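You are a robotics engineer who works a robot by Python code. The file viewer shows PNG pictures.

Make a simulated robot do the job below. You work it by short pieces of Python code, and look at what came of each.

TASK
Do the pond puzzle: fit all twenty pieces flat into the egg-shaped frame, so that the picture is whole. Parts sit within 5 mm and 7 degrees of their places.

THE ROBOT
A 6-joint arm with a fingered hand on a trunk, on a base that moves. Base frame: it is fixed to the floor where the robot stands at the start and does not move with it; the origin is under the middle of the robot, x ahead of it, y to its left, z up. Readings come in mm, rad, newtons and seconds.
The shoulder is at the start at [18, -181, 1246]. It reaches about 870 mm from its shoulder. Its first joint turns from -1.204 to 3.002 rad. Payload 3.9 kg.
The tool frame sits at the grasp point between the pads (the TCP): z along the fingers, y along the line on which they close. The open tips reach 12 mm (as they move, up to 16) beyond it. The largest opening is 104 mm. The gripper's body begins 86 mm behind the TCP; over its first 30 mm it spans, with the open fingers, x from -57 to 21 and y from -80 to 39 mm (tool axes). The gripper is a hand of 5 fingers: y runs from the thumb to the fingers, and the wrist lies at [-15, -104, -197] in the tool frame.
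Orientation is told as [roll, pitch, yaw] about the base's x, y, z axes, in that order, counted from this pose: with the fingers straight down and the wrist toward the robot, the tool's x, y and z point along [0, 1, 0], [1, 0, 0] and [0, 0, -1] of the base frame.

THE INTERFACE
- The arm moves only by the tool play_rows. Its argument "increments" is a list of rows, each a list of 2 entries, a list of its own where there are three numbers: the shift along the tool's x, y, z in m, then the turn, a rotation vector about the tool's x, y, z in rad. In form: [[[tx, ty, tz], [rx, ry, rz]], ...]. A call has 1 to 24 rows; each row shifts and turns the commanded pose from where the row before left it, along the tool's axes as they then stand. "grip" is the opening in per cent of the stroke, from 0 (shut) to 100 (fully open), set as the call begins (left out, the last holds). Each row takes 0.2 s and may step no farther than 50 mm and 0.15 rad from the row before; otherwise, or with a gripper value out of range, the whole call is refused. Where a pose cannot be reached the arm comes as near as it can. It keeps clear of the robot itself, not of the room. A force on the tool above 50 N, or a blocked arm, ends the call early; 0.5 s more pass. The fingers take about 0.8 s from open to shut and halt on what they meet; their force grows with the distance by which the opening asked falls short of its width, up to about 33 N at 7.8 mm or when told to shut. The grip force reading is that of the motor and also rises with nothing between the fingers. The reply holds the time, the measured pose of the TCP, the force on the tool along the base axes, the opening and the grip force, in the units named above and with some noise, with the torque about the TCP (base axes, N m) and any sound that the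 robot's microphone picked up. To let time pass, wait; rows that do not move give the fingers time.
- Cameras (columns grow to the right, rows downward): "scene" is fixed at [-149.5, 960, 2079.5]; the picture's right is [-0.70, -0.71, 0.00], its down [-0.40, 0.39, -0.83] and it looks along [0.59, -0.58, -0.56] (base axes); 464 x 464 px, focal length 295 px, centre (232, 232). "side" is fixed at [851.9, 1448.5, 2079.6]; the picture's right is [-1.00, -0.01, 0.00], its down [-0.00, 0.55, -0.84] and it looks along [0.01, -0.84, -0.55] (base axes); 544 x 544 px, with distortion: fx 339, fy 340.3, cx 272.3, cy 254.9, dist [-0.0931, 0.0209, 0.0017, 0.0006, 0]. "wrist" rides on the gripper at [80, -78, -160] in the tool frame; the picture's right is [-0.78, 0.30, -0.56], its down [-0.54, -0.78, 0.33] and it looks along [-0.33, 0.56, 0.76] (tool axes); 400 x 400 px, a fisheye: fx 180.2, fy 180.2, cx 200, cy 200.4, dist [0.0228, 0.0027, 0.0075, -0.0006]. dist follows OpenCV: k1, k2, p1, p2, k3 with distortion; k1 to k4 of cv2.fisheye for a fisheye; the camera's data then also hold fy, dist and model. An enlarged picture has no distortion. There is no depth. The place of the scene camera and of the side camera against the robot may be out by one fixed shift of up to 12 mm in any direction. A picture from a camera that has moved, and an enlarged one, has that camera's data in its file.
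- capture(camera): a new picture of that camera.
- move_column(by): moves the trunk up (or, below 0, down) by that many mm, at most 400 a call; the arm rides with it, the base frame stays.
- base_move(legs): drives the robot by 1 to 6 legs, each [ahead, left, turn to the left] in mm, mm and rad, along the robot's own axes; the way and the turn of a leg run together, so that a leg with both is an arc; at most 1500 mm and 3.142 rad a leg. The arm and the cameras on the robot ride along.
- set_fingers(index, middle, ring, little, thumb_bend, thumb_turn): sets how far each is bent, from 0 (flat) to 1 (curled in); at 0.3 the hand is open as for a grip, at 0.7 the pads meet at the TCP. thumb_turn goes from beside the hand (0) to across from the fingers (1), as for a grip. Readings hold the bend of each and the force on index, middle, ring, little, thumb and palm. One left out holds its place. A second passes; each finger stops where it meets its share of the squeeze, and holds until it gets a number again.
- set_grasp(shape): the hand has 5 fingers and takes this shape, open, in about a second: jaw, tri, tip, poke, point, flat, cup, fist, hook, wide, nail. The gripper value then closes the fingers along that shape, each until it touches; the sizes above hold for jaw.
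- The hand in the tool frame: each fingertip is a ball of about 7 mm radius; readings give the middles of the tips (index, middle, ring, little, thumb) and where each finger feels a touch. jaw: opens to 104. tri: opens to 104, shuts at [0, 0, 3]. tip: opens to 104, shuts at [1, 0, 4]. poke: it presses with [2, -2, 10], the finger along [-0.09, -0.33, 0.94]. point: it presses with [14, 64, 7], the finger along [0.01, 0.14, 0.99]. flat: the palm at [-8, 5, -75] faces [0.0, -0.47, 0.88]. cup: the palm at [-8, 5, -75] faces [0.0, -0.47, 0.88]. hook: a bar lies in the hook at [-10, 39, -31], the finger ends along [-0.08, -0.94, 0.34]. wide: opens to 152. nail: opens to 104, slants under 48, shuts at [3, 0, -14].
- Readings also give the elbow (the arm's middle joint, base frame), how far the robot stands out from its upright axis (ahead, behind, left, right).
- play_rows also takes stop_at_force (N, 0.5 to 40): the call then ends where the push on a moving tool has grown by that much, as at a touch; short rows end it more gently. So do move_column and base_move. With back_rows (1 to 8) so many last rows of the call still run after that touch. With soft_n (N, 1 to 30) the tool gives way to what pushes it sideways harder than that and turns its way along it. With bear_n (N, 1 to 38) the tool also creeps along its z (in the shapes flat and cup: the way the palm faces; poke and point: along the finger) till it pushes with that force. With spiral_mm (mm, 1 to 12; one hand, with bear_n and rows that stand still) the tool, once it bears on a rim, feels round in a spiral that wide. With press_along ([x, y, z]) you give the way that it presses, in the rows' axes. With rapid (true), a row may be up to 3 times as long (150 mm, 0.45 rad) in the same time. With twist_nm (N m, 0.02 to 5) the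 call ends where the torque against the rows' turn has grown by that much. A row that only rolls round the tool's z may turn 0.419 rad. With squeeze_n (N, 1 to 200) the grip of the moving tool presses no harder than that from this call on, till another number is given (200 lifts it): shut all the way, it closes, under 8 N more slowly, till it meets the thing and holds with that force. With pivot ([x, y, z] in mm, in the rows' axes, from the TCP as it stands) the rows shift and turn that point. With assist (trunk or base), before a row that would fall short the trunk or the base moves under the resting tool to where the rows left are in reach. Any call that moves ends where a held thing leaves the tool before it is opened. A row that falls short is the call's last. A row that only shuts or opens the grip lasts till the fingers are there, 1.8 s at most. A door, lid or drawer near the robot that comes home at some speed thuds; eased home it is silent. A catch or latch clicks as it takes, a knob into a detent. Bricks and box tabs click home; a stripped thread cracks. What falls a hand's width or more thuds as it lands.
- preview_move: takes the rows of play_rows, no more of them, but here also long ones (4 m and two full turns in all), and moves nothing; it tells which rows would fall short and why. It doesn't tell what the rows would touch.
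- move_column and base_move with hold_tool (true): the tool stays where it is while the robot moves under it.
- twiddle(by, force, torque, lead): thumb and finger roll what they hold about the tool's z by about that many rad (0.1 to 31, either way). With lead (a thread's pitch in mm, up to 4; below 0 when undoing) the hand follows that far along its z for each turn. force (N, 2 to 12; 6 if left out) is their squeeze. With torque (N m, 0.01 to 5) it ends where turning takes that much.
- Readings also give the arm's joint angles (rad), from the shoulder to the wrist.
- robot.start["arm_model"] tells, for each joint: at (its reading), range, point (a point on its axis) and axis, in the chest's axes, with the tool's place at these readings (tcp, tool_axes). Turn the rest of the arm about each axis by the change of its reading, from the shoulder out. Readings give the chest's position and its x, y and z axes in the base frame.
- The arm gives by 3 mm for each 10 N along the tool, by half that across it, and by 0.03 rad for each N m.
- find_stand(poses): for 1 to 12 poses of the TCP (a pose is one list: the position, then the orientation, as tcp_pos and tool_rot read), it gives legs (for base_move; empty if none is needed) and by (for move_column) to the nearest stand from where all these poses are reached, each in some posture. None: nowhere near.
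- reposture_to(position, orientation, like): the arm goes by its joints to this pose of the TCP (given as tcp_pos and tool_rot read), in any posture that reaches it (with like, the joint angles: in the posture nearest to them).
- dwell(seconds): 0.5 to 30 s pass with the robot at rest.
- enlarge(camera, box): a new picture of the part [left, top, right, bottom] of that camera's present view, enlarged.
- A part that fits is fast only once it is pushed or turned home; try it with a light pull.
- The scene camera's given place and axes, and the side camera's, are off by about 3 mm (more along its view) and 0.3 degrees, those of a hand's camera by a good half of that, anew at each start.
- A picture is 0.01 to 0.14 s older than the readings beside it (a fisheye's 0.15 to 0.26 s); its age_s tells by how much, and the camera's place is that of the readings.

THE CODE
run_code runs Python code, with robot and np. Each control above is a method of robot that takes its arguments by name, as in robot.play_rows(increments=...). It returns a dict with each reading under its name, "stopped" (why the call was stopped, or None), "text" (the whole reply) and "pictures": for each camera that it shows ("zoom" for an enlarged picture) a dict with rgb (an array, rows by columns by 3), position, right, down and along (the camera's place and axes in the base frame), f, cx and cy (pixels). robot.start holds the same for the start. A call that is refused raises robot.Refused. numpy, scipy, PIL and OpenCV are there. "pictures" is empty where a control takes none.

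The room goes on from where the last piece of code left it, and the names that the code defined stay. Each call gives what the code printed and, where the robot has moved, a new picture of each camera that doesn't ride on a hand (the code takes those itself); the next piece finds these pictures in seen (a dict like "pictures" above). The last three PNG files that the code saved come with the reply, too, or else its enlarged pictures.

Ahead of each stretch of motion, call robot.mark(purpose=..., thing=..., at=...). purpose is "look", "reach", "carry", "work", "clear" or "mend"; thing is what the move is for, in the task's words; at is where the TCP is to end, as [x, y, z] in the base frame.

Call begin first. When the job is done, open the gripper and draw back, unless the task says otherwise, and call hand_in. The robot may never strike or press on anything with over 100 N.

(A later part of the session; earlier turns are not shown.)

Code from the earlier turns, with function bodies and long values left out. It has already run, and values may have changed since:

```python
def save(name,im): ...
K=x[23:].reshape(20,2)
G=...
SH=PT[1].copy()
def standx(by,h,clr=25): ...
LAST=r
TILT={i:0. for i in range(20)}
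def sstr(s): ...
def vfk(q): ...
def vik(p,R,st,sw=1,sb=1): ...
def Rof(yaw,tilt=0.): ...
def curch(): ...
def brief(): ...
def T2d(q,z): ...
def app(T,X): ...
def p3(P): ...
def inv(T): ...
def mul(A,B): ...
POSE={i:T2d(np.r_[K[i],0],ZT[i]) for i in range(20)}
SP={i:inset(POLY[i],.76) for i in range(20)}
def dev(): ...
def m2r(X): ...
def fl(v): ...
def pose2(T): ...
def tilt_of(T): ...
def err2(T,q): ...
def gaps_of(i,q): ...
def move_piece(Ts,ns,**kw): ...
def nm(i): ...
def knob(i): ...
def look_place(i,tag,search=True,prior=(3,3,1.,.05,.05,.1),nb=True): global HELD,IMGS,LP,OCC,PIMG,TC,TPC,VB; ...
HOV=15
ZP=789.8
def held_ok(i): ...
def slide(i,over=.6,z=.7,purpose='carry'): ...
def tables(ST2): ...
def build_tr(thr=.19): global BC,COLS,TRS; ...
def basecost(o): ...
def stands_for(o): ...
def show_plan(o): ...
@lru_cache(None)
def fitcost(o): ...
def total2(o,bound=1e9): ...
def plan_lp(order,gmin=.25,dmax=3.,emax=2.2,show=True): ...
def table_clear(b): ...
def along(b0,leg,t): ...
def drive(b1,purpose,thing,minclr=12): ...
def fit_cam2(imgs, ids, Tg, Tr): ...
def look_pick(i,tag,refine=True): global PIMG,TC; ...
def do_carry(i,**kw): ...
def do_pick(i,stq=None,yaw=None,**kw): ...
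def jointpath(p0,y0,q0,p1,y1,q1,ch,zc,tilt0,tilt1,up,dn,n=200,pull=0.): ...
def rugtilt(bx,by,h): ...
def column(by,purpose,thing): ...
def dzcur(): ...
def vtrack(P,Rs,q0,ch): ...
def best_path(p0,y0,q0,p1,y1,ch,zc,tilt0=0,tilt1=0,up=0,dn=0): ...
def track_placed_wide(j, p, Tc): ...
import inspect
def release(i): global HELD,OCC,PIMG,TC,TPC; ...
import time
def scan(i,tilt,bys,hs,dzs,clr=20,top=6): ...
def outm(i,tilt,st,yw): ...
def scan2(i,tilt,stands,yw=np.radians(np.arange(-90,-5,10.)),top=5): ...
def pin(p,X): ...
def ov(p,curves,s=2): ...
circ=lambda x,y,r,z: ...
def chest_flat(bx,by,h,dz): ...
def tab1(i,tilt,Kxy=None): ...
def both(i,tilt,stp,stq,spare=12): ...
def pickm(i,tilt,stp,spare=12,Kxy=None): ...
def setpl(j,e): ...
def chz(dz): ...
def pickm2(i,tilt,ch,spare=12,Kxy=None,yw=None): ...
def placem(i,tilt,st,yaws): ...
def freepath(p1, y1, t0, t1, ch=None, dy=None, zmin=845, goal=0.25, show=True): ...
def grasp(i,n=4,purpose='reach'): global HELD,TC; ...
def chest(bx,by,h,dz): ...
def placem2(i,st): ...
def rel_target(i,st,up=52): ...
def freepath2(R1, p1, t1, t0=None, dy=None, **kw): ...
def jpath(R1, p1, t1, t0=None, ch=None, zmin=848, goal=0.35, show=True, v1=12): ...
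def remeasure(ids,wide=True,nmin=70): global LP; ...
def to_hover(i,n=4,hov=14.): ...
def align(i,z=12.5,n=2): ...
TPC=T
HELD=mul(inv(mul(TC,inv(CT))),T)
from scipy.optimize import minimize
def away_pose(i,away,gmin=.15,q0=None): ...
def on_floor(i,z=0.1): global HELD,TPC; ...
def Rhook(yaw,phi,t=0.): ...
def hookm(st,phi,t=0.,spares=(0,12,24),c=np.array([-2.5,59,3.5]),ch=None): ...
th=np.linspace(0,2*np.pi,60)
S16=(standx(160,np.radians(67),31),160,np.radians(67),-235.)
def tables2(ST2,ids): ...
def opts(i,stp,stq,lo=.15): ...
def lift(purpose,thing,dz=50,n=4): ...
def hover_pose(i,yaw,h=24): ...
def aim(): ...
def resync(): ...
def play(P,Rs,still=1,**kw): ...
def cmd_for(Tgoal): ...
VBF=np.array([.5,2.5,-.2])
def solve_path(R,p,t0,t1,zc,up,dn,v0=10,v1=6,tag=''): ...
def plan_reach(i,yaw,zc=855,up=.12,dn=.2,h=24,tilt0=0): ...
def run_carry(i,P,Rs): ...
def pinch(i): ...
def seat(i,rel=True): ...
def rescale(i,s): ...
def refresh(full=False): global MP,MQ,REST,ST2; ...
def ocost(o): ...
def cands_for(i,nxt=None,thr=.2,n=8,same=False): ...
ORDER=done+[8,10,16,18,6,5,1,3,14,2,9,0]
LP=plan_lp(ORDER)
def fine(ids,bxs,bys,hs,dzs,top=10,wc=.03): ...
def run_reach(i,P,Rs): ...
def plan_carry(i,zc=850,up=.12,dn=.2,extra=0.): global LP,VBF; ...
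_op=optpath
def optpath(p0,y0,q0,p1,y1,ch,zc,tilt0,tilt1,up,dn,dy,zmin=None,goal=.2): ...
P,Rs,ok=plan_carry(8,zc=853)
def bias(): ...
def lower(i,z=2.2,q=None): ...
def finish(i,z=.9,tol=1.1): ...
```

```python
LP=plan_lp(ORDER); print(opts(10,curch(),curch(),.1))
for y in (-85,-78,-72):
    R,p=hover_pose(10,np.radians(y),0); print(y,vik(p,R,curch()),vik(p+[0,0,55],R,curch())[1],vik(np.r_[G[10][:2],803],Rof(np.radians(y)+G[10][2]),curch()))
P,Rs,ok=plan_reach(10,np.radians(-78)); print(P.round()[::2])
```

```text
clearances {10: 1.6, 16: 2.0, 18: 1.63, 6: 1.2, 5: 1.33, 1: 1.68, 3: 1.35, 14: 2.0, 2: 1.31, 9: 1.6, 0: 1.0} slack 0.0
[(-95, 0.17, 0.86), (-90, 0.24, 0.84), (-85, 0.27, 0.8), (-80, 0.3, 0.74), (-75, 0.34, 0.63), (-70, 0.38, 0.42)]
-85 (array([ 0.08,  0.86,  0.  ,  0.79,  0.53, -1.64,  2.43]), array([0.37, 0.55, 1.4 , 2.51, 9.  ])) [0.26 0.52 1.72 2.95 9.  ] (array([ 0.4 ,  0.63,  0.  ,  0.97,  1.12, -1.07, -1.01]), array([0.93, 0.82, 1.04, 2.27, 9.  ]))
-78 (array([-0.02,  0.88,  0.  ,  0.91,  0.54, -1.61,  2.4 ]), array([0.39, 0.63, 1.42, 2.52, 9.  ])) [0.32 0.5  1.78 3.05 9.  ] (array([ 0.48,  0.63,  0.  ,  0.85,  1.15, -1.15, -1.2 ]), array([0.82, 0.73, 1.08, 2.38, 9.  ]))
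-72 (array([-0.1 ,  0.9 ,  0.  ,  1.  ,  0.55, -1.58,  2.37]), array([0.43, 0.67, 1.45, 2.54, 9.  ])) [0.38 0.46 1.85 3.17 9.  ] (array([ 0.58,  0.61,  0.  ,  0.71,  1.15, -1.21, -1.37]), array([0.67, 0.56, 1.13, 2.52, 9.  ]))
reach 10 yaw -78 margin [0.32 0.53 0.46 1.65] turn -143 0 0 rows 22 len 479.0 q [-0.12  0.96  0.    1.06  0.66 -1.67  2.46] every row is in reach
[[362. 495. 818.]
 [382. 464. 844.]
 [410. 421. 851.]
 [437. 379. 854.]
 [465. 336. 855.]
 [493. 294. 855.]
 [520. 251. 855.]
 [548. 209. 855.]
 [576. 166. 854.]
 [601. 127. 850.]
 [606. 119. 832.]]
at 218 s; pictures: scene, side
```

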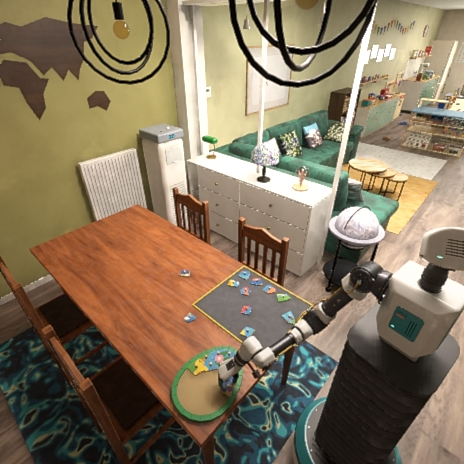

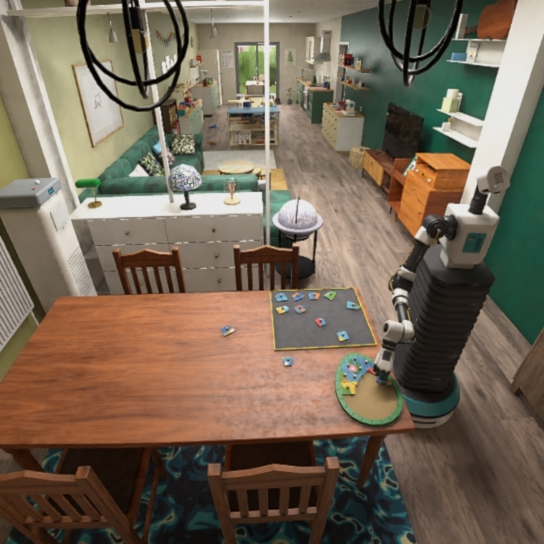

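```python
if run_reach(10,P,Rs):
    ok=grasp(10); print(ok,dev())
    if ok: P,Rs,ok=plan_carry(10); print(P.round()[::2])
```

```text
t 224.7 tcp [607.9, 119.1, 823.5] rot [0.001, 0.001, -1.363] F [-0.2, 0.2, 0.4] open 28.1 gf 0.0 ff [0.1, 0.0, 0.1, 0.1, 0.0, 0.0] base [-98.5, 34.4, 1.49] q [-0.143, 0.97, 0.0, 1.091, 0.677, -1.676, 2.487]
dev [ 1.47  0.02 -1.53  1.19 -0.77 -1.64]
[hover 10] ids [10, 6, 2, 5, 1] cam fit [ 0.65  2.09 -0.31] bias [-0.03 -0.1  -0.01 -0.02  0.03] vis-cmd [ 2.46  3.8  -2.  ] knob in tool [-2.32 -0.1  36.  ] shape change 0.22 scale 0.9992
   before closing: knob off the pinch (across, along, down) [-0.4  -0.04  3.01] tips [ 0.1 20.9  4.2] [ -0.5 -22.4   2.9]
   before closing: knob off the pinch (across, along, down) [-0.43  0.08 -0.92] tips [ 0.1 20.9  4.2] [ -0.5 -22.4   2.9]
t 228.3 tcp [606.3, 118.1, 799.4] rot [-0.001, 0.001, -1.364] F [-0.3, -0.5, -0.2] open 9.2 gf 6.2 ff [5.3, 0.1, 0.0, 0.0, 5.1, 0.1] base [-98.5, 34.4, 1.49] q [-0.061, 0.894, 0.0, 0.97, 0.572, -1.63, 2.433]
tips [0.3, 9.3, 3.8] [0.8, -14.6, 2.8] touch [[-0.1, 5.2, 3.9], None, None, None, [-0.2, -8.0, 1.5]]
   in hand: moved [-0.6   0.39  1.08] [ 0.08  0.72 -0.74] 119 0.014 knob at pinch height [-0.63 -1.39  1.5 ]
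True [ 2.51  0.3   0.59  0.77  1.19 -2.64]
clearances {10: 1.6, 16: 2.0, 18: 1.93, 6: 1.2, 5: 1.33, 1: 1.68, 3: 1.35, 14: 2.0, 2: 1.31, 9: 1.6, 0: 1.0} slack 0.0
carry 10 margin [0.33 0.45 1.09 2.33] turn 200 0 0 rows 29 len 443.0 q [ 0.46  0.64  0.    0.92  1.15 -1.17 -1.15] every row is in reach
[[604. 118. 813.]
 [593. 139. 837.]
 [577. 169. 843.]
 [562. 198. 847.]
 [547. 227. 849.]
 [532. 257. 850.]
 [517. 286. 850.]
 [502. 315. 850.]
 [487. 344. 850.]
 [471. 374. 850.]
 [456. 403. 850.]
 [441. 432. 849.]
 [426. 462. 846.]
 [418. 477. 829.]
 [418. 477. 816.]]
at 228 s; pictures: scene, side, c.png, b.png
```

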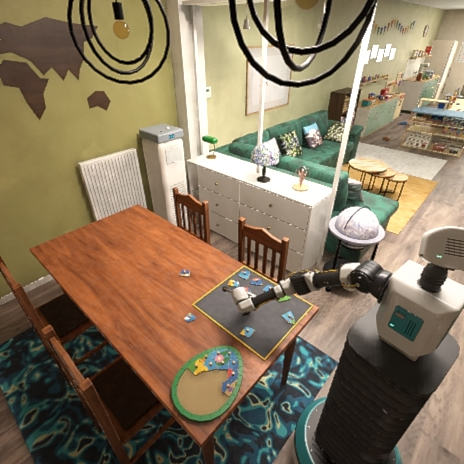

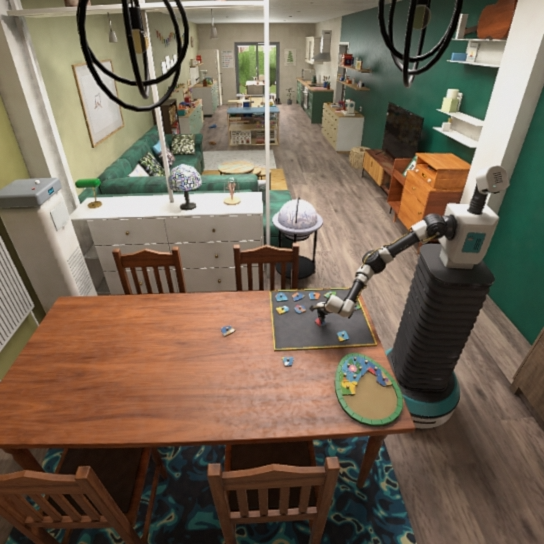

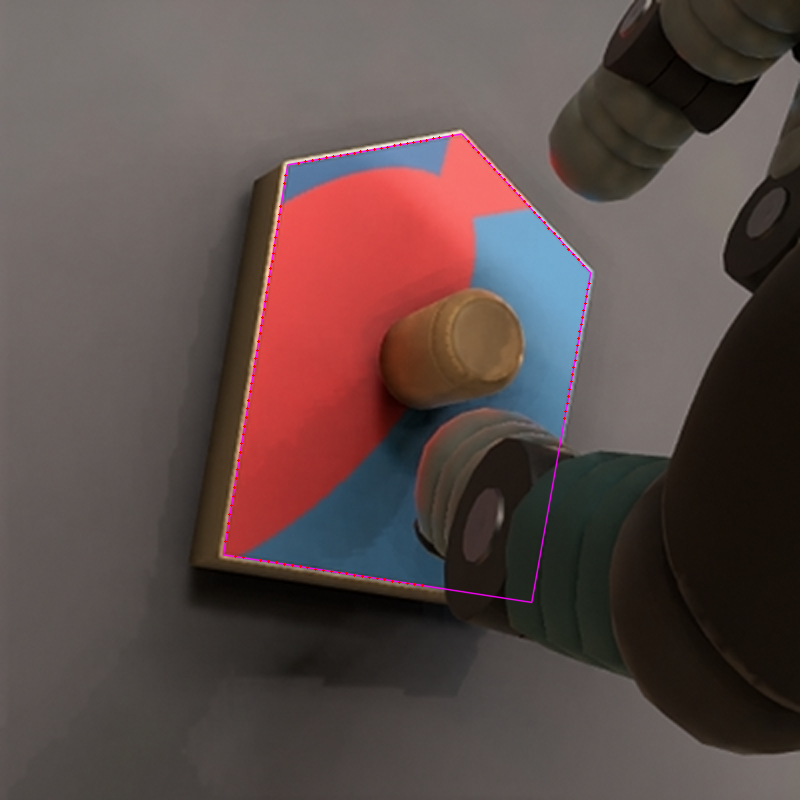

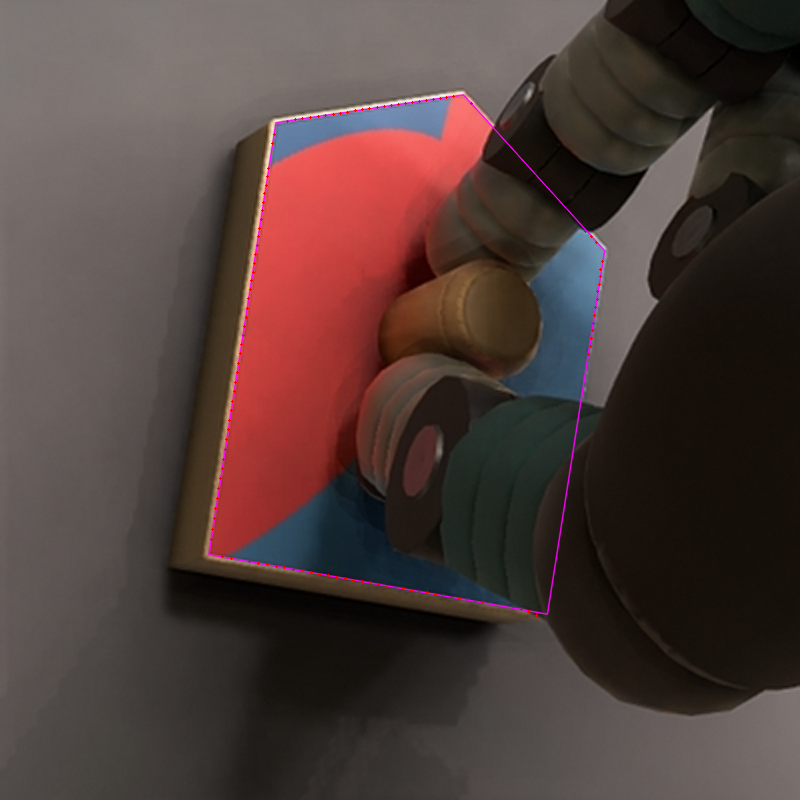

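```python
src=inspect.getsource(grasp).replace('abs(kk[2])<2.','-2.2<kk[2]<3.3'); exec(src)
run_carry(10,P,Rs); print(LP[10],gaps_of(10,LP[10]['drop']),gaps_of(10,LP[10]['fin']))
```

```text
t 235.4 tcp [419.9, 476.3, 817.5] rot [0.01, -0.003, 2.119] F [0.6, 0.5, -0.3] open 9.1 gf 6.4 ff [4.9, 0.1, 0.0, 0.0, 5.1, 0.1] base [-98.5, 34.4, 1.49] q [0.449, 0.651, 0.0, 0.944, 1.162, -1.18, -1.131]
dev [ 2.27 -1.17  1.69  0.52 -0.71 -2.7 ]
[hover] cam fit [-0.7   0.09 -0.56] [105, 557, 260] 0.045 | vis-cmd [2.79 1.03 0.39] [-4.   5.5 -5.9] F [0.6, 0.5, -0.3] ff 4.9 5.1
   neighbours moved  11:[-0.15 -0.08 -0.03](163,0.03) 7:[-0.27  0.02 -0.08](160,0.08) 12:[-0.23  0.11 -0.12](170,0.03) 15:none 4:[-0.31 -0.18  0.2 ](92,0.07) 13:none 19:[ 0.06 -0.01 -0.07](123,0.08) 17:[ 0.08 -0.28  0.01](172,0.10) 8:[-0.06  0.15 -0.18](190,0.07)
   slip [ 0.22 -0.15  0.15] [ 0.26 -0.16 -0.48] 116 5 0.007 | z 15.73 tilt [ 0.15 -0.03] vs drop [ 2.61 -1.82 -0.91] vs fin [ 4.79  0.38 -0.91] gaps {8: 4.45, 12: 6.74, 13: -1.7, 17: 4.07}
   knob in pinch [-0.7  -1.65  1.35] tips mid [ 0.55 -2.65  3.3 ] open 9.1 dev [ 2.27 -1.17  1.69]
{'fin': array([416.88, 477.58,   3.47]), 'drop': array([419.06, 479.78,   3.47]), 'c': np.float64(1.6329798330372158)} {8: 1.61, 12: 6.77, 13: 1.63, 17: 4.03} {8: 0.25, 12: 3.68, 13: 1.72, 17: 0.94}
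at 235 s; pictures: scene, side, a.png
```

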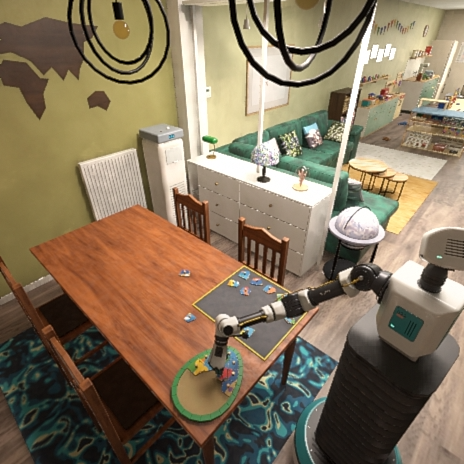

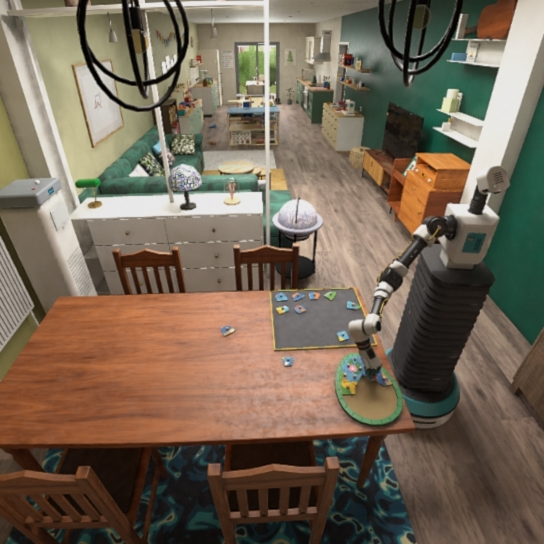

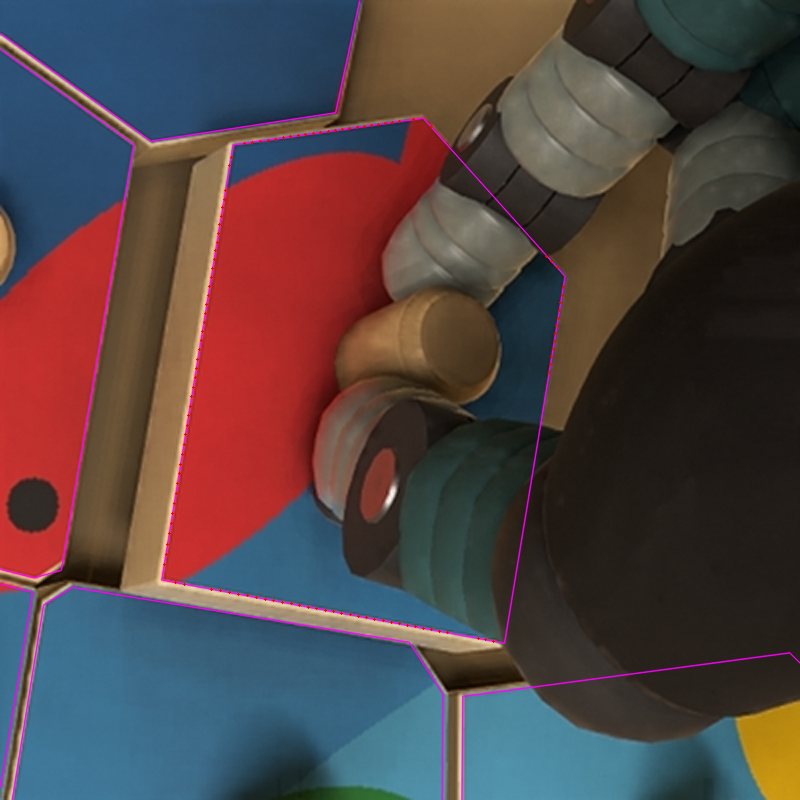

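```python
def best_drop(i,dmax=6.,pen=.04):
    f=LP[i]['fin']
    def c(v):
        q=f+[v[0],v[1],v[2]/30]; d=np.hypot(v[0],v[1]); g=np.array(list(gaps_of(i,q).values()))
        return np.log(np.exp(-np.minimum(g,3.)/.08).sum())*.08+pen*d+max(0,d-dmax)*2+abs(v[2])*.1
    v0=np.r_[(LP[i]['drop']-f)[:2],0]; best=None
    for s in (1,2):
        x=v0*s; o=minimize(c,x,method='Nelder-Mead',options=dict(initial_simplex=np.r_[[x],x+np.diag([1,1,.3])],xatol=.03,fatol=.005))
        if best is None or o.fun<best.fun: best=o
    v=best.x; q=f+[v[0],v[1],v[2]/30]; print('drop',np.round([v[0],v[1],np.degrees(v[2]/30)],2),gaps_of(i,q)); return q
qd=best_drop(10)
r=lower(10,q=qd); pinch(10); brief(); print(err2(TPC,qd))
```

```text
drop [ 3.72  4.7  -0.07] {8: 2.25, 12: 9, 13: 2.26, 17: 6.87}
[down] cam fit [-1.23 -0.29  0.75] [92, 448, 206] 0.048 | vis-cmd [ 1.69  0.46 -0.07] [-4.4  8.9 -2.5] F [0.2, -0.2, -0.4] ff 5.3 5.2
   neighbours moved  13:[-0.08  0.1  -0.29](166,0.05) 17:[-0.09 -0.04  0.05](172,0.12) 8:[-0.83  0.26 -0.35](190,0.06)
   slip [-0.44  0.55  0.02] [-2.49 -1.09 -2.24] 116 5 0.007 | z 1.73 tilt [-0.84  2.52] vs drop [ 0.5   2.35 -1.86] vs fin [ 2.7   4.55 -1.86] gaps {8: 1.09, 12: 7.61, 13: 2.75, 17: 4.76}
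   knob in pinch [-0.69 -0.52  1.34] tips mid [ 0.85 -1.95  3.2 ] open 9.1 dev [ 1.68 -1.37 -0.07]
t 237.6 tcp [418.2, 480.4, 802.2] rot [0.013, -0.002, 2.137] F [0.2, -0.2, -0.4] open 9.1 gf 6.0 ff [5.3, 0.1, 0.1, 0.0, 5.2, 0.0] base [-98.5, 34.4, 1.49] q [0.51, 0.621, 0.0, 0.826, 1.15, -1.171, -1.22]
[-1.56 -0.01 -2.05]
at 238 s; pictures: scene, side, a.png
```

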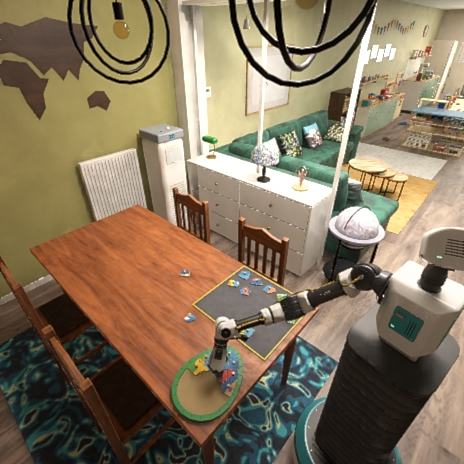

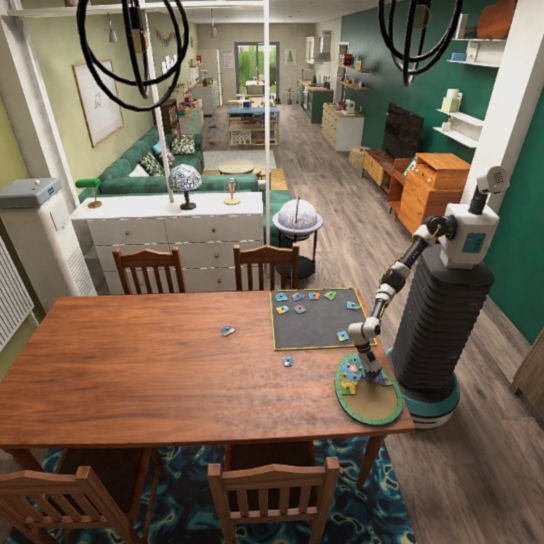

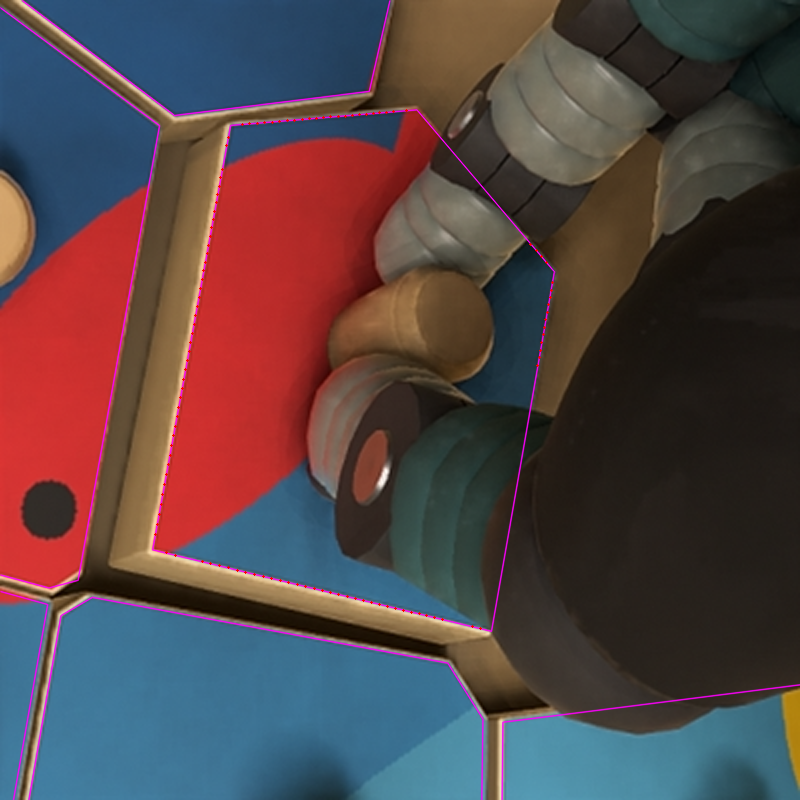

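```python
def slide(i,over=.4,z=.9,purpose='carry',q=None):
    q=LP[i]['fin'].copy() if q is None else q.copy(); d=q[:2]-pose2(TPC)[:2]; L=np.linalg.norm(d); q[:2]+=d/L*over*min(1,L); z0=TPC[1][2]-ZP
    robot.mark(purpose=purpose,thing=nm(i),at=fl(cmd_for(T2d(q,ZP+z))[1]))
    q1=q.copy(); q1[:2]-=d*.3
    r=move_piece([T2d(q1,ZP+max(z+.5,min(z0,2.))),T2d(q,ZP+z)],[2 if L>3.5 else 1,1],stop_at_force=2.5); look_place(i,'slid',search=True); return r
print(LP[10]['fin'],gaps_of(10,LP[10]['fin'])); print(finish(10)); brief()
```

```text
[416.34 477.73   3.47] {8: 0.58, 12: 3.3, 13: 2.07, 17: 0.6}
[slid] cam fit [ 0.01 -0.46  0.09] [73, 451, 204] 0.042 | vis-cmd [2.   0.91 0.  ] [-8.4  4.5 -2.2] F [0.1, 0.2, 0.6] ff 5.1 5.6
   neighbours moved  13:[ 0.01 -0.05  0.09](167,0.04) 17:none 8:[-0.29  0.05  0.23](190,0.04)
   slip [ 0.1  -0.22 -0.31] [-0.13 -0.8   3.16] 116 5 0.008 | z 0.66 tilt [-1.07  0.3 ] vs drop [-1.58 -2.02  2.92] vs fin [ 0.13 -0.12  2.92] gaps {8: 0.32, 12: 3.12, 13: 0.65, 17: -0.17}
   knob in pinch [-0.55 -0.69  1.65] tips mid [ 0.95 -1.35  2.9 ] open 9.2 dev [ 0.74 -0.75  0.55]
False
t 238.8 tcp [414.5, 475.6, 802.0] rot [0.0, -0.045, 2.169] F [0.1, 0.2, 0.6] open 9.2 gf 6.1 ff [5.1, 0.0, 0.0, 0.0, 5.6, 0.0] base [-98.5, 34.4, 1.49] q [0.469, 0.639, 0.0, 0.86, 1.223, -1.166, -1.265]
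at 239 s; pictures: scene, side, a.png
```

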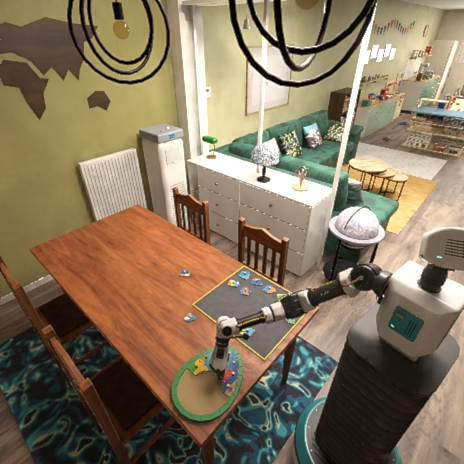

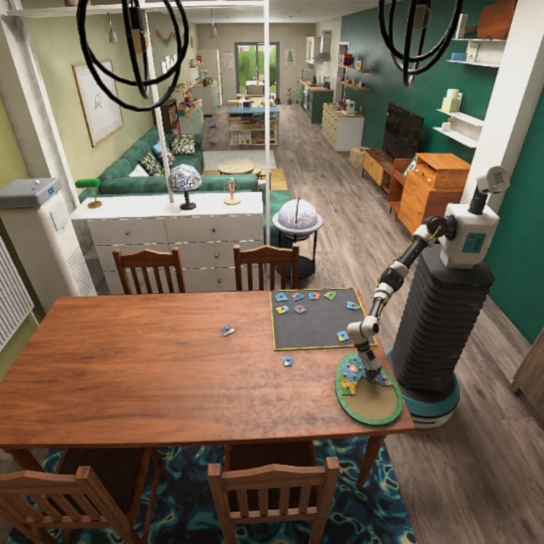

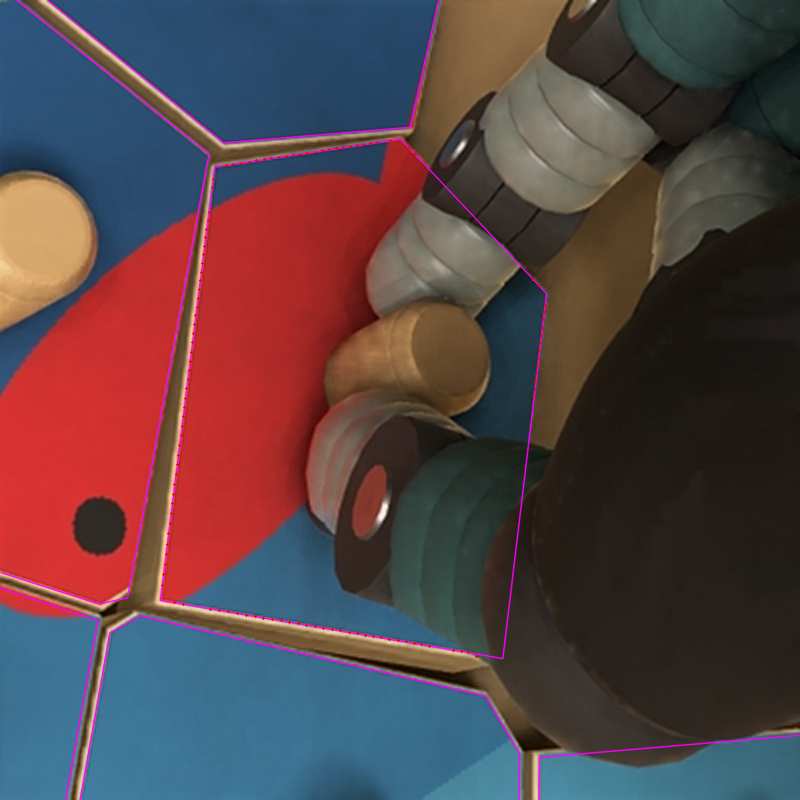

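```python
def tweak(i,z=1.,q=None,n=1):
    q=LP[i]['fin'] if q is None else q
    robot.mark(purpose='carry',thing=nm(i),at=fl(cmd_for(T2d(q,ZP+z))[1])); r=move_piece([T2d(q,ZP+z)],[n],stop_at_force=2.5); look_place(i,'tweak',search='rot'); pinch(i)
    e=err2(TPC,q); return held_ok(i) and TPC[1][2]-ZP<3.2 and np.abs(e[:2]).max()<1.1 and abs(e[2])<1.5
if tweak(10): release(10)
brief(); LP=plan_lp(ORDER)
```

```text
[tweak] cam fit [-0.71 -1.17  0.45] [76, 445, 198] 0.05 | vis-cmd [ 1.65 -0.15  0.21] [-3.9  1.6 -0.3] F [0.9, 1.4, -0.4] ff 5.3 5.6
   neighbours moved  13:[-0.02 -0.   -0.  ](166,0.05) 17:[0.09 0.13 0.06](131,0.06) 8:[-0.07  0.03  0.14](190,0.05)
   slip [ 0.13 -0.1   0.24] [ 0.06 -0.35  0.34] 115 5 0.009 | z 1.45 tilt [-0.54 -0.31] vs drop [-1.83 -2.98  0.4 ] vs fin [-0.2  -1.12  0.4 ] gaps {8: 1.14, 12: 2.64, 13: 1.12, 17: -0.32}
   knob in pinch [-0.55 -0.81  1.41] tips mid [ 0.95 -1.35  2.9 ] open 9.2 dev [ 1.07 -1.14  0.4 ]
t 239.5 tcp [414.9, 475.3, 802.2] rot [0.007, -0.062, 2.118] F [0.9, 1.4, -0.4] open 9.2 gf 6.0 ff [5.3, 0.0, 0.0, 0.0, 5.6, 0.0] base [-98.5, 34.4, 1.49] q [0.428, 0.651, 0.0, 0.911, 1.246, -1.129, -1.204]
clearances {10: 2.0, 16: 2.0, 18: 2.0, 6: 1.24, 5: 1.35, 1: 1.58, 3: 1.42, 14: 2.0, 2: 1.28, 9: 1.63, 0: 1.01} slack 0.0
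at 240 s; pictures: scene, side, a.png
```

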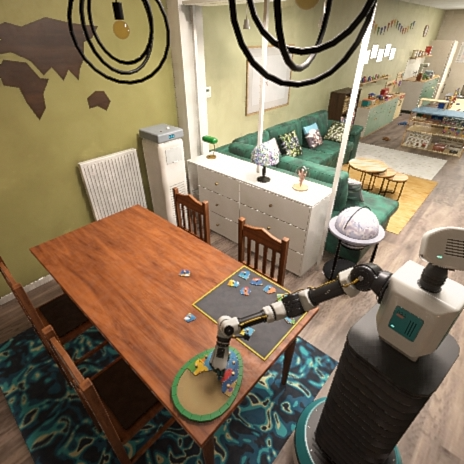

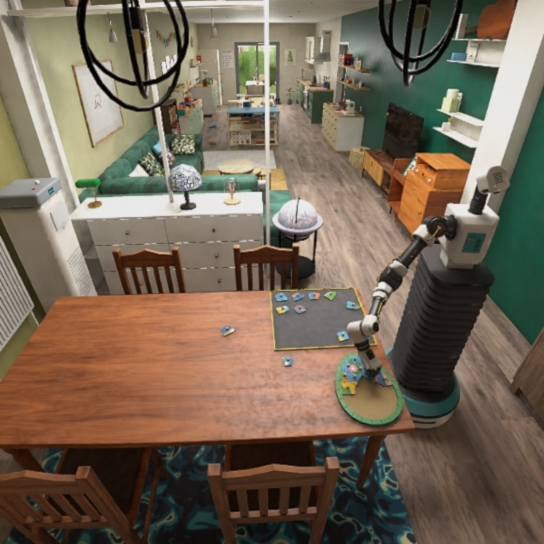

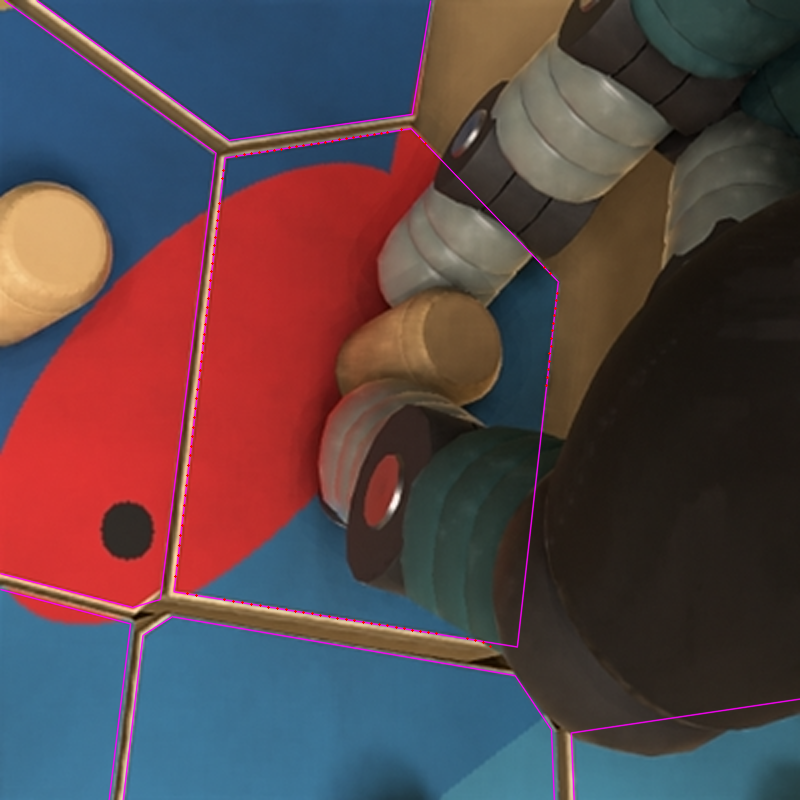

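```python
release(10); brief(); LP=plan_lp(ORDER)
print(knob(16),K[16],np.degrees(G[16][2]),S16,table_clear(S16[:3]))
print(app(POSE[16],p3(SP[16])).round(0))
```

```text
[open] cam fit [-0.66 -0.97  0.61] [78, 452, 193] 0.045 | vis-cmd [1.56 0.4  0.84] [-3.   2.1 -0.1] F [0.1, -0.7, 1.3] ff 0.0 1.0
   neighbours moved  13:[0.01 0.13 0.13](130,0.12) 17:[-0.03 -0.06  0.07](166,0.11) 8:[ 0.04  0.11 -0.04](190,0.06)
   slip [ 0.33  0.22 -0.37] [ 0.04 -0.19 -0.4 ] 104 5 0.007 | z 0.26 tilt [-0.17 -0.09] vs drop [-1.6  -2.25  0.02] vs fin [-0.   -0.33  0.02] gaps {8: 1.19, 12: 3.2, 13: 1.61, 17: 0.36}
placed 10 vs nominal [-0.47 -0.17 -0.41] {8: 1.15, 12: 3.31, 13: 1.73, 17: 0.47}
t 240.8 tcp [414.8, 475.7, 802.7] rot [0.007, -0.062, 2.12] F [0.1, -0.7, 1.3] open 27.9 gf 0.1 ff [0.0, 0.0, 0.0, 0.0, 1.0, 0.1] base [-98.5, 34.4, 1.49] q [0.429, 0.651, 0.0, 0.911, 1.246, -1.129, -1.204]
clearances {16: 2.0, 18: 2.0, 6: 1.24, 5: 1.33, 1: 1.57, 3: 1.41, 14: 2.0, 2: 1.26, 9: 1.62, 0: 0.98} slack 0.0
[1101.72  182.78  780.9 ] [1101.66  182.29] 414.2666564375055 (np.float64(92.79983763469762), 160, np.float64(1.1693705988362009), -235.0) (np.float64(31.0), np.float64(104.79939824982586))
[[1115.  223.  781.]
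 [1078.  199.  781.]
 [1060.  179.  781.]
 [1091.  151.  781.]
 [1130.  160.  781.]
 [1137.  174.  781.]]
at 241 s; pictures: scene, side, a.png
```

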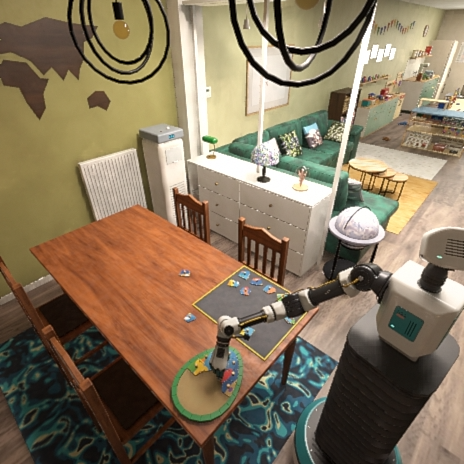

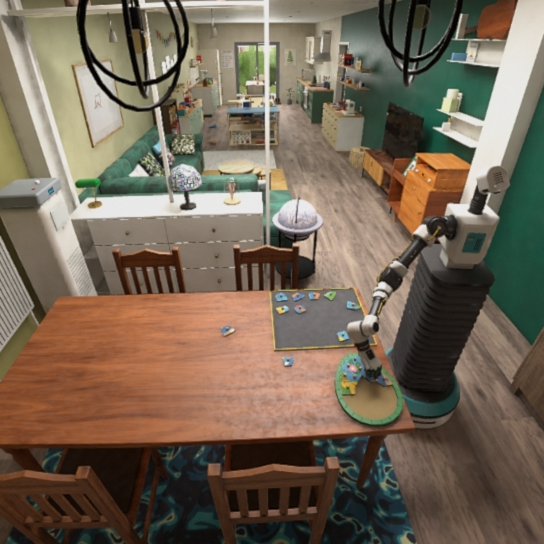

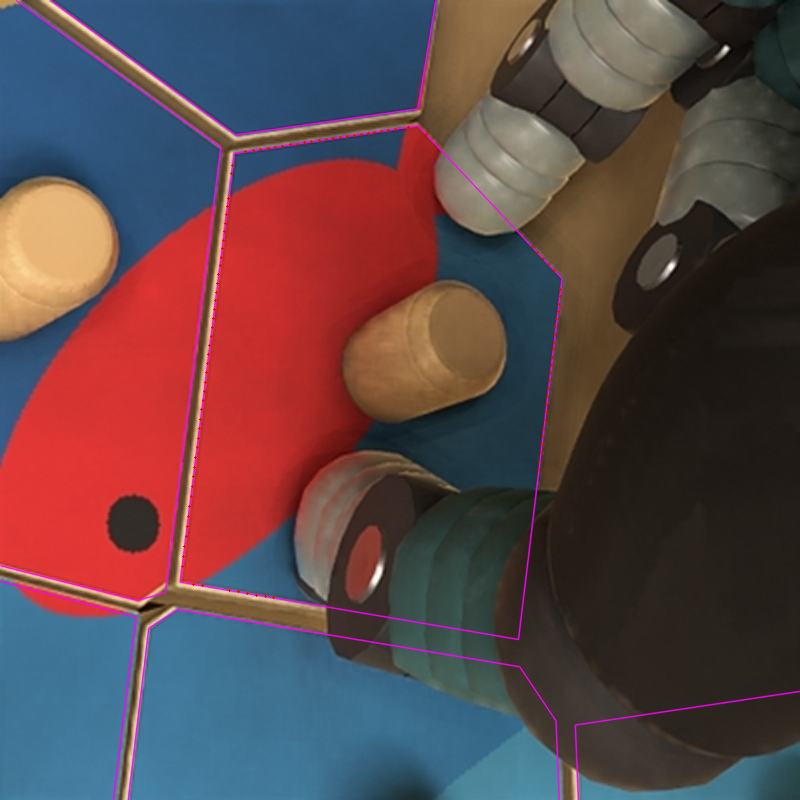

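```python
CI=np.array([6,59,3.])
def poseA(yaw,t,phi=np.radians(4),gap=4.,z=13.,c=CI):
    R=Rhook(yaw,-phi,t); U=np.array([np.cos(yaw),np.sin(yaw),0]); return R,m2r(knob(16))+U*(13+gap)+[0,0,z]-R@c
def band(R,p,ch,q4min=.42):
    u=(p-(ch[0]+ch[1]@SH))*[1,1,0]; u/=np.linalg.norm(u); ds=np.arange(-60,61,3.)
    q,m=vik(p+ds[:,None]*u,np.broadcast_to(R,(len(ds),3,3)),ch); ok=(m[:,4]>0)&(q[:,3]>q4min)&(m[:,1]>.0)
    if not ok.any(): return -99,99,m[20],q[20]
    return ds[ok].max(),ds[ok].min(),m[20],q[20]
res=[]; t0=time.time()
for by in (110,160,210):
    for h in np.radians([58,65,72]):
        for dz in (-200,-235,-270):
            st=(standx(by,h,31),by,h,dz); ch=chest(*st)
            for t in (42,50):
                for yw in (-45,-35,-25):
                    R,p=poseA(np.radians(yw),np.radians(t)); o,i_,m,q=band(R,p,ch); res.append((min(o,-i_-15),o,i_,st,t,yw,m,q))
res.sort(key=lambda r:-r[0])
for r in res[:16]: print(r[1],r[2],sstr(np.array(r[3])),'t',r[4],'yaw',r[5],r[6],r[7],round(table_clear(r[3][:3])[1]))
print(time.time()-t0)
```

```text
30.0 -57.0 (  91  110  58 -270) t 50 yaw -35 [ 0.89  0.41  2.04 -0.32  9.  ] [ 0.98  0.99  0.    0.93  0.37 -0.77  1.51] 78
30.0 -51.0 (  88  160  58 -270) t 50 yaw -45 [ 0.88  0.41  2.04 -0.31  9.  ] [ 0.94  1.01  0.    0.91  0.22 -0.81  1.73] 109
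27.0 -60.0 (  91  110  58 -270) t 50 yaw -45 [ 0.83  0.51  2.   -0.38  9.  ] [ 1.08  0.89  0.    0.87  0.07 -0.85  1.72] 78
24.0 -45.0 (  91  110  58 -270) t 50 yaw -25 [ 0.86  0.32  2.12 -0.16  9.  ] [ 0.97  1.06  0.    0.9   0.71 -0.71  1.19] 78
21.0 -60.0 (  91  110  58 -270) t 42 yaw -35 [ 0.79  0.46  2.12 -0.17  9.  ] [ 1.16  0.93  0.    0.82  0.28 -0.9   1.34] 78
24.0 -36.0 (  94  110  65 -270) t 42 yaw -45 [ 0.82  0.37  2.14 -0.14  9.  ] [ 0.96  1.08  0.    0.85  0.23 -0.96  1.67] 75
21.0 -45.0 (  88  160  58 -270) t 42 yaw -35 [ 0.81  0.36  2.15 -0.11  9.  ] [ 1.04  1.04  0.    0.85  0.44 -0.87  1.32] 109
18.0 -54.0 (  91  110  58 -270) t 42 yaw -25 [ 0.78  0.37  2.18 -0.06  9.  ] [ 1.14  1.    0.    0.81  0.56 -0.85  1.07] 78
18.0 -51.0 (  94  110  65 -235) t 50 yaw -45 [0.75 0.32 1.95 0.05 9.  ] [ 0.8   1.02  0.    0.79  0.14 -0.72  1.88] 75
21.0 -33.0 (  94  110  65 -235) t 50 yaw -35 [0.81 0.24 2.03 0.17 9.  ] [ 0.66  1.11  0.    0.85  0.46 -0.6   1.69] 75
18.0 -60.0 (  88  160  58 -270) t 42 yaw -45 [ 0.76  0.44  2.12 -0.16  9.  ] [ 1.14  0.95  0.    0.79  0.15 -0.93  1.52] 109
30.0 -33.0 (  88  160  58 -270) t 50 yaw -35 [ 0.91  0.3   2.11 -0.18  9.  ] [ 0.84  1.11  0.    0.94  0.54 -0.7   1.51] 109
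18.0 -39.0 (  85  210  58 -270) t 42 yaw -45 [ 0.77  0.34  2.16 -0.09  9.  ] [ 1.03  1.06  0.    0.81  0.3  -0.89  1.5 ] 143
15.0 -60.0 (  91  110  58 -235) t 50 yaw -35 [0.7  0.34 1.95 0.06 9.  ] [ 1.02  0.89  0.    0.73  0.29 -0.64  1.45] 78
15.0 -60.0 (  91  110  58 -270) t 42 yaw -45 [ 0.7   0.51  2.12 -0.16  9.  ] [ 1.26  0.85  0.    0.73  0.   -0.94  1.54] 78
15.0 -42.0 (  94  110  65 -235) t 42 yaw -35 [0.72 0.28 2.06 0.24 9.  ] [ 0.87  1.06  0.    0.76  0.4  -0.76  1.47] 75
2.6590030193328857
at 241 s; pictures: none, as the robot has not moved
```

```python
def poseB(yaw,t,L,yawB=None):
    U=np.array([np.cos(yaw),np.sin(yaw),0]); R=Rof(yaw if yawB is None else yawB,t); return R,m2r(knob(16))-U*L+[0,0,9.3]-R@[0,-1,3.5]
def elbow(q,ch): return vfk(q)[3][...,2,:]@ch[1].T+ch[0]
res=[]; t0=time.time()
for by in (100,140):
    for h in np.radians([56,61,66]):
        for dz in (-205,-225,-245):
            st=(standx(by,h,31),by,h,dz); ch=chest(*st)
            for t in (44,51):
                for yw in (-40,-30,-20,-10):
                    R,p=poseA(np.radians(yw),np.radians(t)); o,i_,m,q=band(R,p,ch); e=elbow(q,ch)
                    if e[2]>872: res.append((min(o,-i_-20),o,i_,st,t,yw,m,q,e))
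res.sort(key=lambda r:-r[0])
for r in res[:8]:
    print(r[1],r[2],sstr(np.array(r[3])),'t',r[4],'yaw',r[5],r[6][:2],r[7],r[8].round(),round(table_clear(r[3][:3])[1])); ch=chest(*r[3]); s=''
    for L,tB in ((47,40),(70,35),(70,40),(95,28),(95,33)):
        o,i_,m,q=band(*poseB(np.radians(r[5]),np.radians(tB),L,np.radians(min(r[5],-35))),ch); s+=f'  L{L} t{tB}: {o:.0f}/{i_:.0f} e{elbow(q,ch)[2]:.0f}'
    print(s)
print(time.time()-t0)
e=np.array(LAST['elbow']); a=robot.enlarge(camera='side',box=[370,220,470,320])['pictures']['zoom']; r_,d_=np.array(a['right']),np.array(a['down'])
save('a.png',ov(a,[e+rr*(np.cos(th)[:,None]*r_+np.sin(th)[:,None]*d_) for rr in (3,60)]))
a=robot.enlarge(camera='scene',box=[270,240,370,340])['pictures']['zoom']; r_,d_=np.array(a['right']),np.array(a['down'])
save('b.png',ov(a,[e+rr*(np.cos(th)[:,None]*r_+np.sin(th)[:,None]*d_) for rr in (3,60)]))
```

```text
18.0 -48.0 (  96  100  66 -225) t 51 yaw -40 [0.75 0.27] [ 0.71  1.04  0.    0.78  0.25 -0.61  1.84] [573.  73. 876.] 69
  L47 t40: 3/-60 e914  L70 t35: 9/-60 e904  L70 t40: 18/-54 e889  L95 t28: 9/-60 e908  L95 t33: 18/-60 e889
18.0 -36.0 (  96  100  66 -225) t 51 yaw -30 [0.76 0.19] [ 0.63  1.12  0.    0.8   0.61 -0.5   1.53] [576.  49. 890.] 69
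  L47 t40: 6/-48 e907  L70 t35: 18/-45 e897  L70 t40: 24/-36 e892  L95 t28: 21/-51 e893  L95 t33: 33/-39 e888
15.0 -60.0 (  90  140  61 -225) t 51 yaw -40 [0.69 0.28] [ 0.85  0.97  0.    0.73  0.25 -0.59  1.67] [567. 102. 874.] 95
  L47 t40: 0/-60 e928  L70 t35: 6/-60 e909  L70 t40: 15/-60 e889  L95 t28: 6/-60 e911  L95 t33: 18/-60 e889
15.0 -39.0 (  90  140  61 -245) t 44 yaw -30 [0.75 0.27] [ 0.9   1.08  0.    0.79  0.59 -0.72  1.26] [580.  88. 877.] 95
  L47 t40: 9/-51 e888  L70 t35: 21/-48 e877  L70 t40: 30/-39 e871  L95 t28: 27/-57 e873  L95 t33: 36/-42 e867
15.0 -33.0 (  93  140  66 -225) t 44 yaw -40 [0.71 0.24] [ 0.73  1.1   0.    0.75  0.38 -0.7   1.65] [577. 104. 893.] 92
  L47 t40: 3/-42 e911  L70 t35: 12/-42 e903  L70 t40: 21/-30 e896  L95 t28: 15/-54 e902  L95 t33: 24/-39 e893
12.0 -60.0 (  93  100  61 -225) t 51 yaw -40 [0.65 0.31] [ 0.96  0.89  0.    0.68  0.12 -0.61  1.68] [570.  95. 872.] 71
  L47 t40: -6/-60 e949  L70 t35: 0/-60 e921  L70 t40: 9/-60 e893  L95 t28: 0/-60 e927  L95 t33: 12/-60 e896
12.0 -60.0 (  93  100  61 -225) t 51 yaw -30 [0.68 0.26] [ 0.92  0.97  0.    0.71  0.5  -0.56  1.33] [573.  71. 881.] 71
  L47 t40: 0/-60 e921  L70 t35: 9/-60 e900  L70 t40: 18/-60 e884  L95 t28: 15/-60 e897  L95 t33: 24/-60 e880
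12.0 -54.0 (  96  100  66 -225) t 44 yaw -40 [0.67 0.29] [ 0.88  1.01  0.    0.7   0.23 -0.73  1.63] [579. 100. 886.] 69
  L47 t40: 3/-60 e914  L70 t35: 9/-60 e904  L70 t40: 18/-54 e889  L95 t28: 9/-60 e908  L95 t33: 18/-60 e889
3.3643457889556885
at 241 s; pictures: a.png, b.png
```

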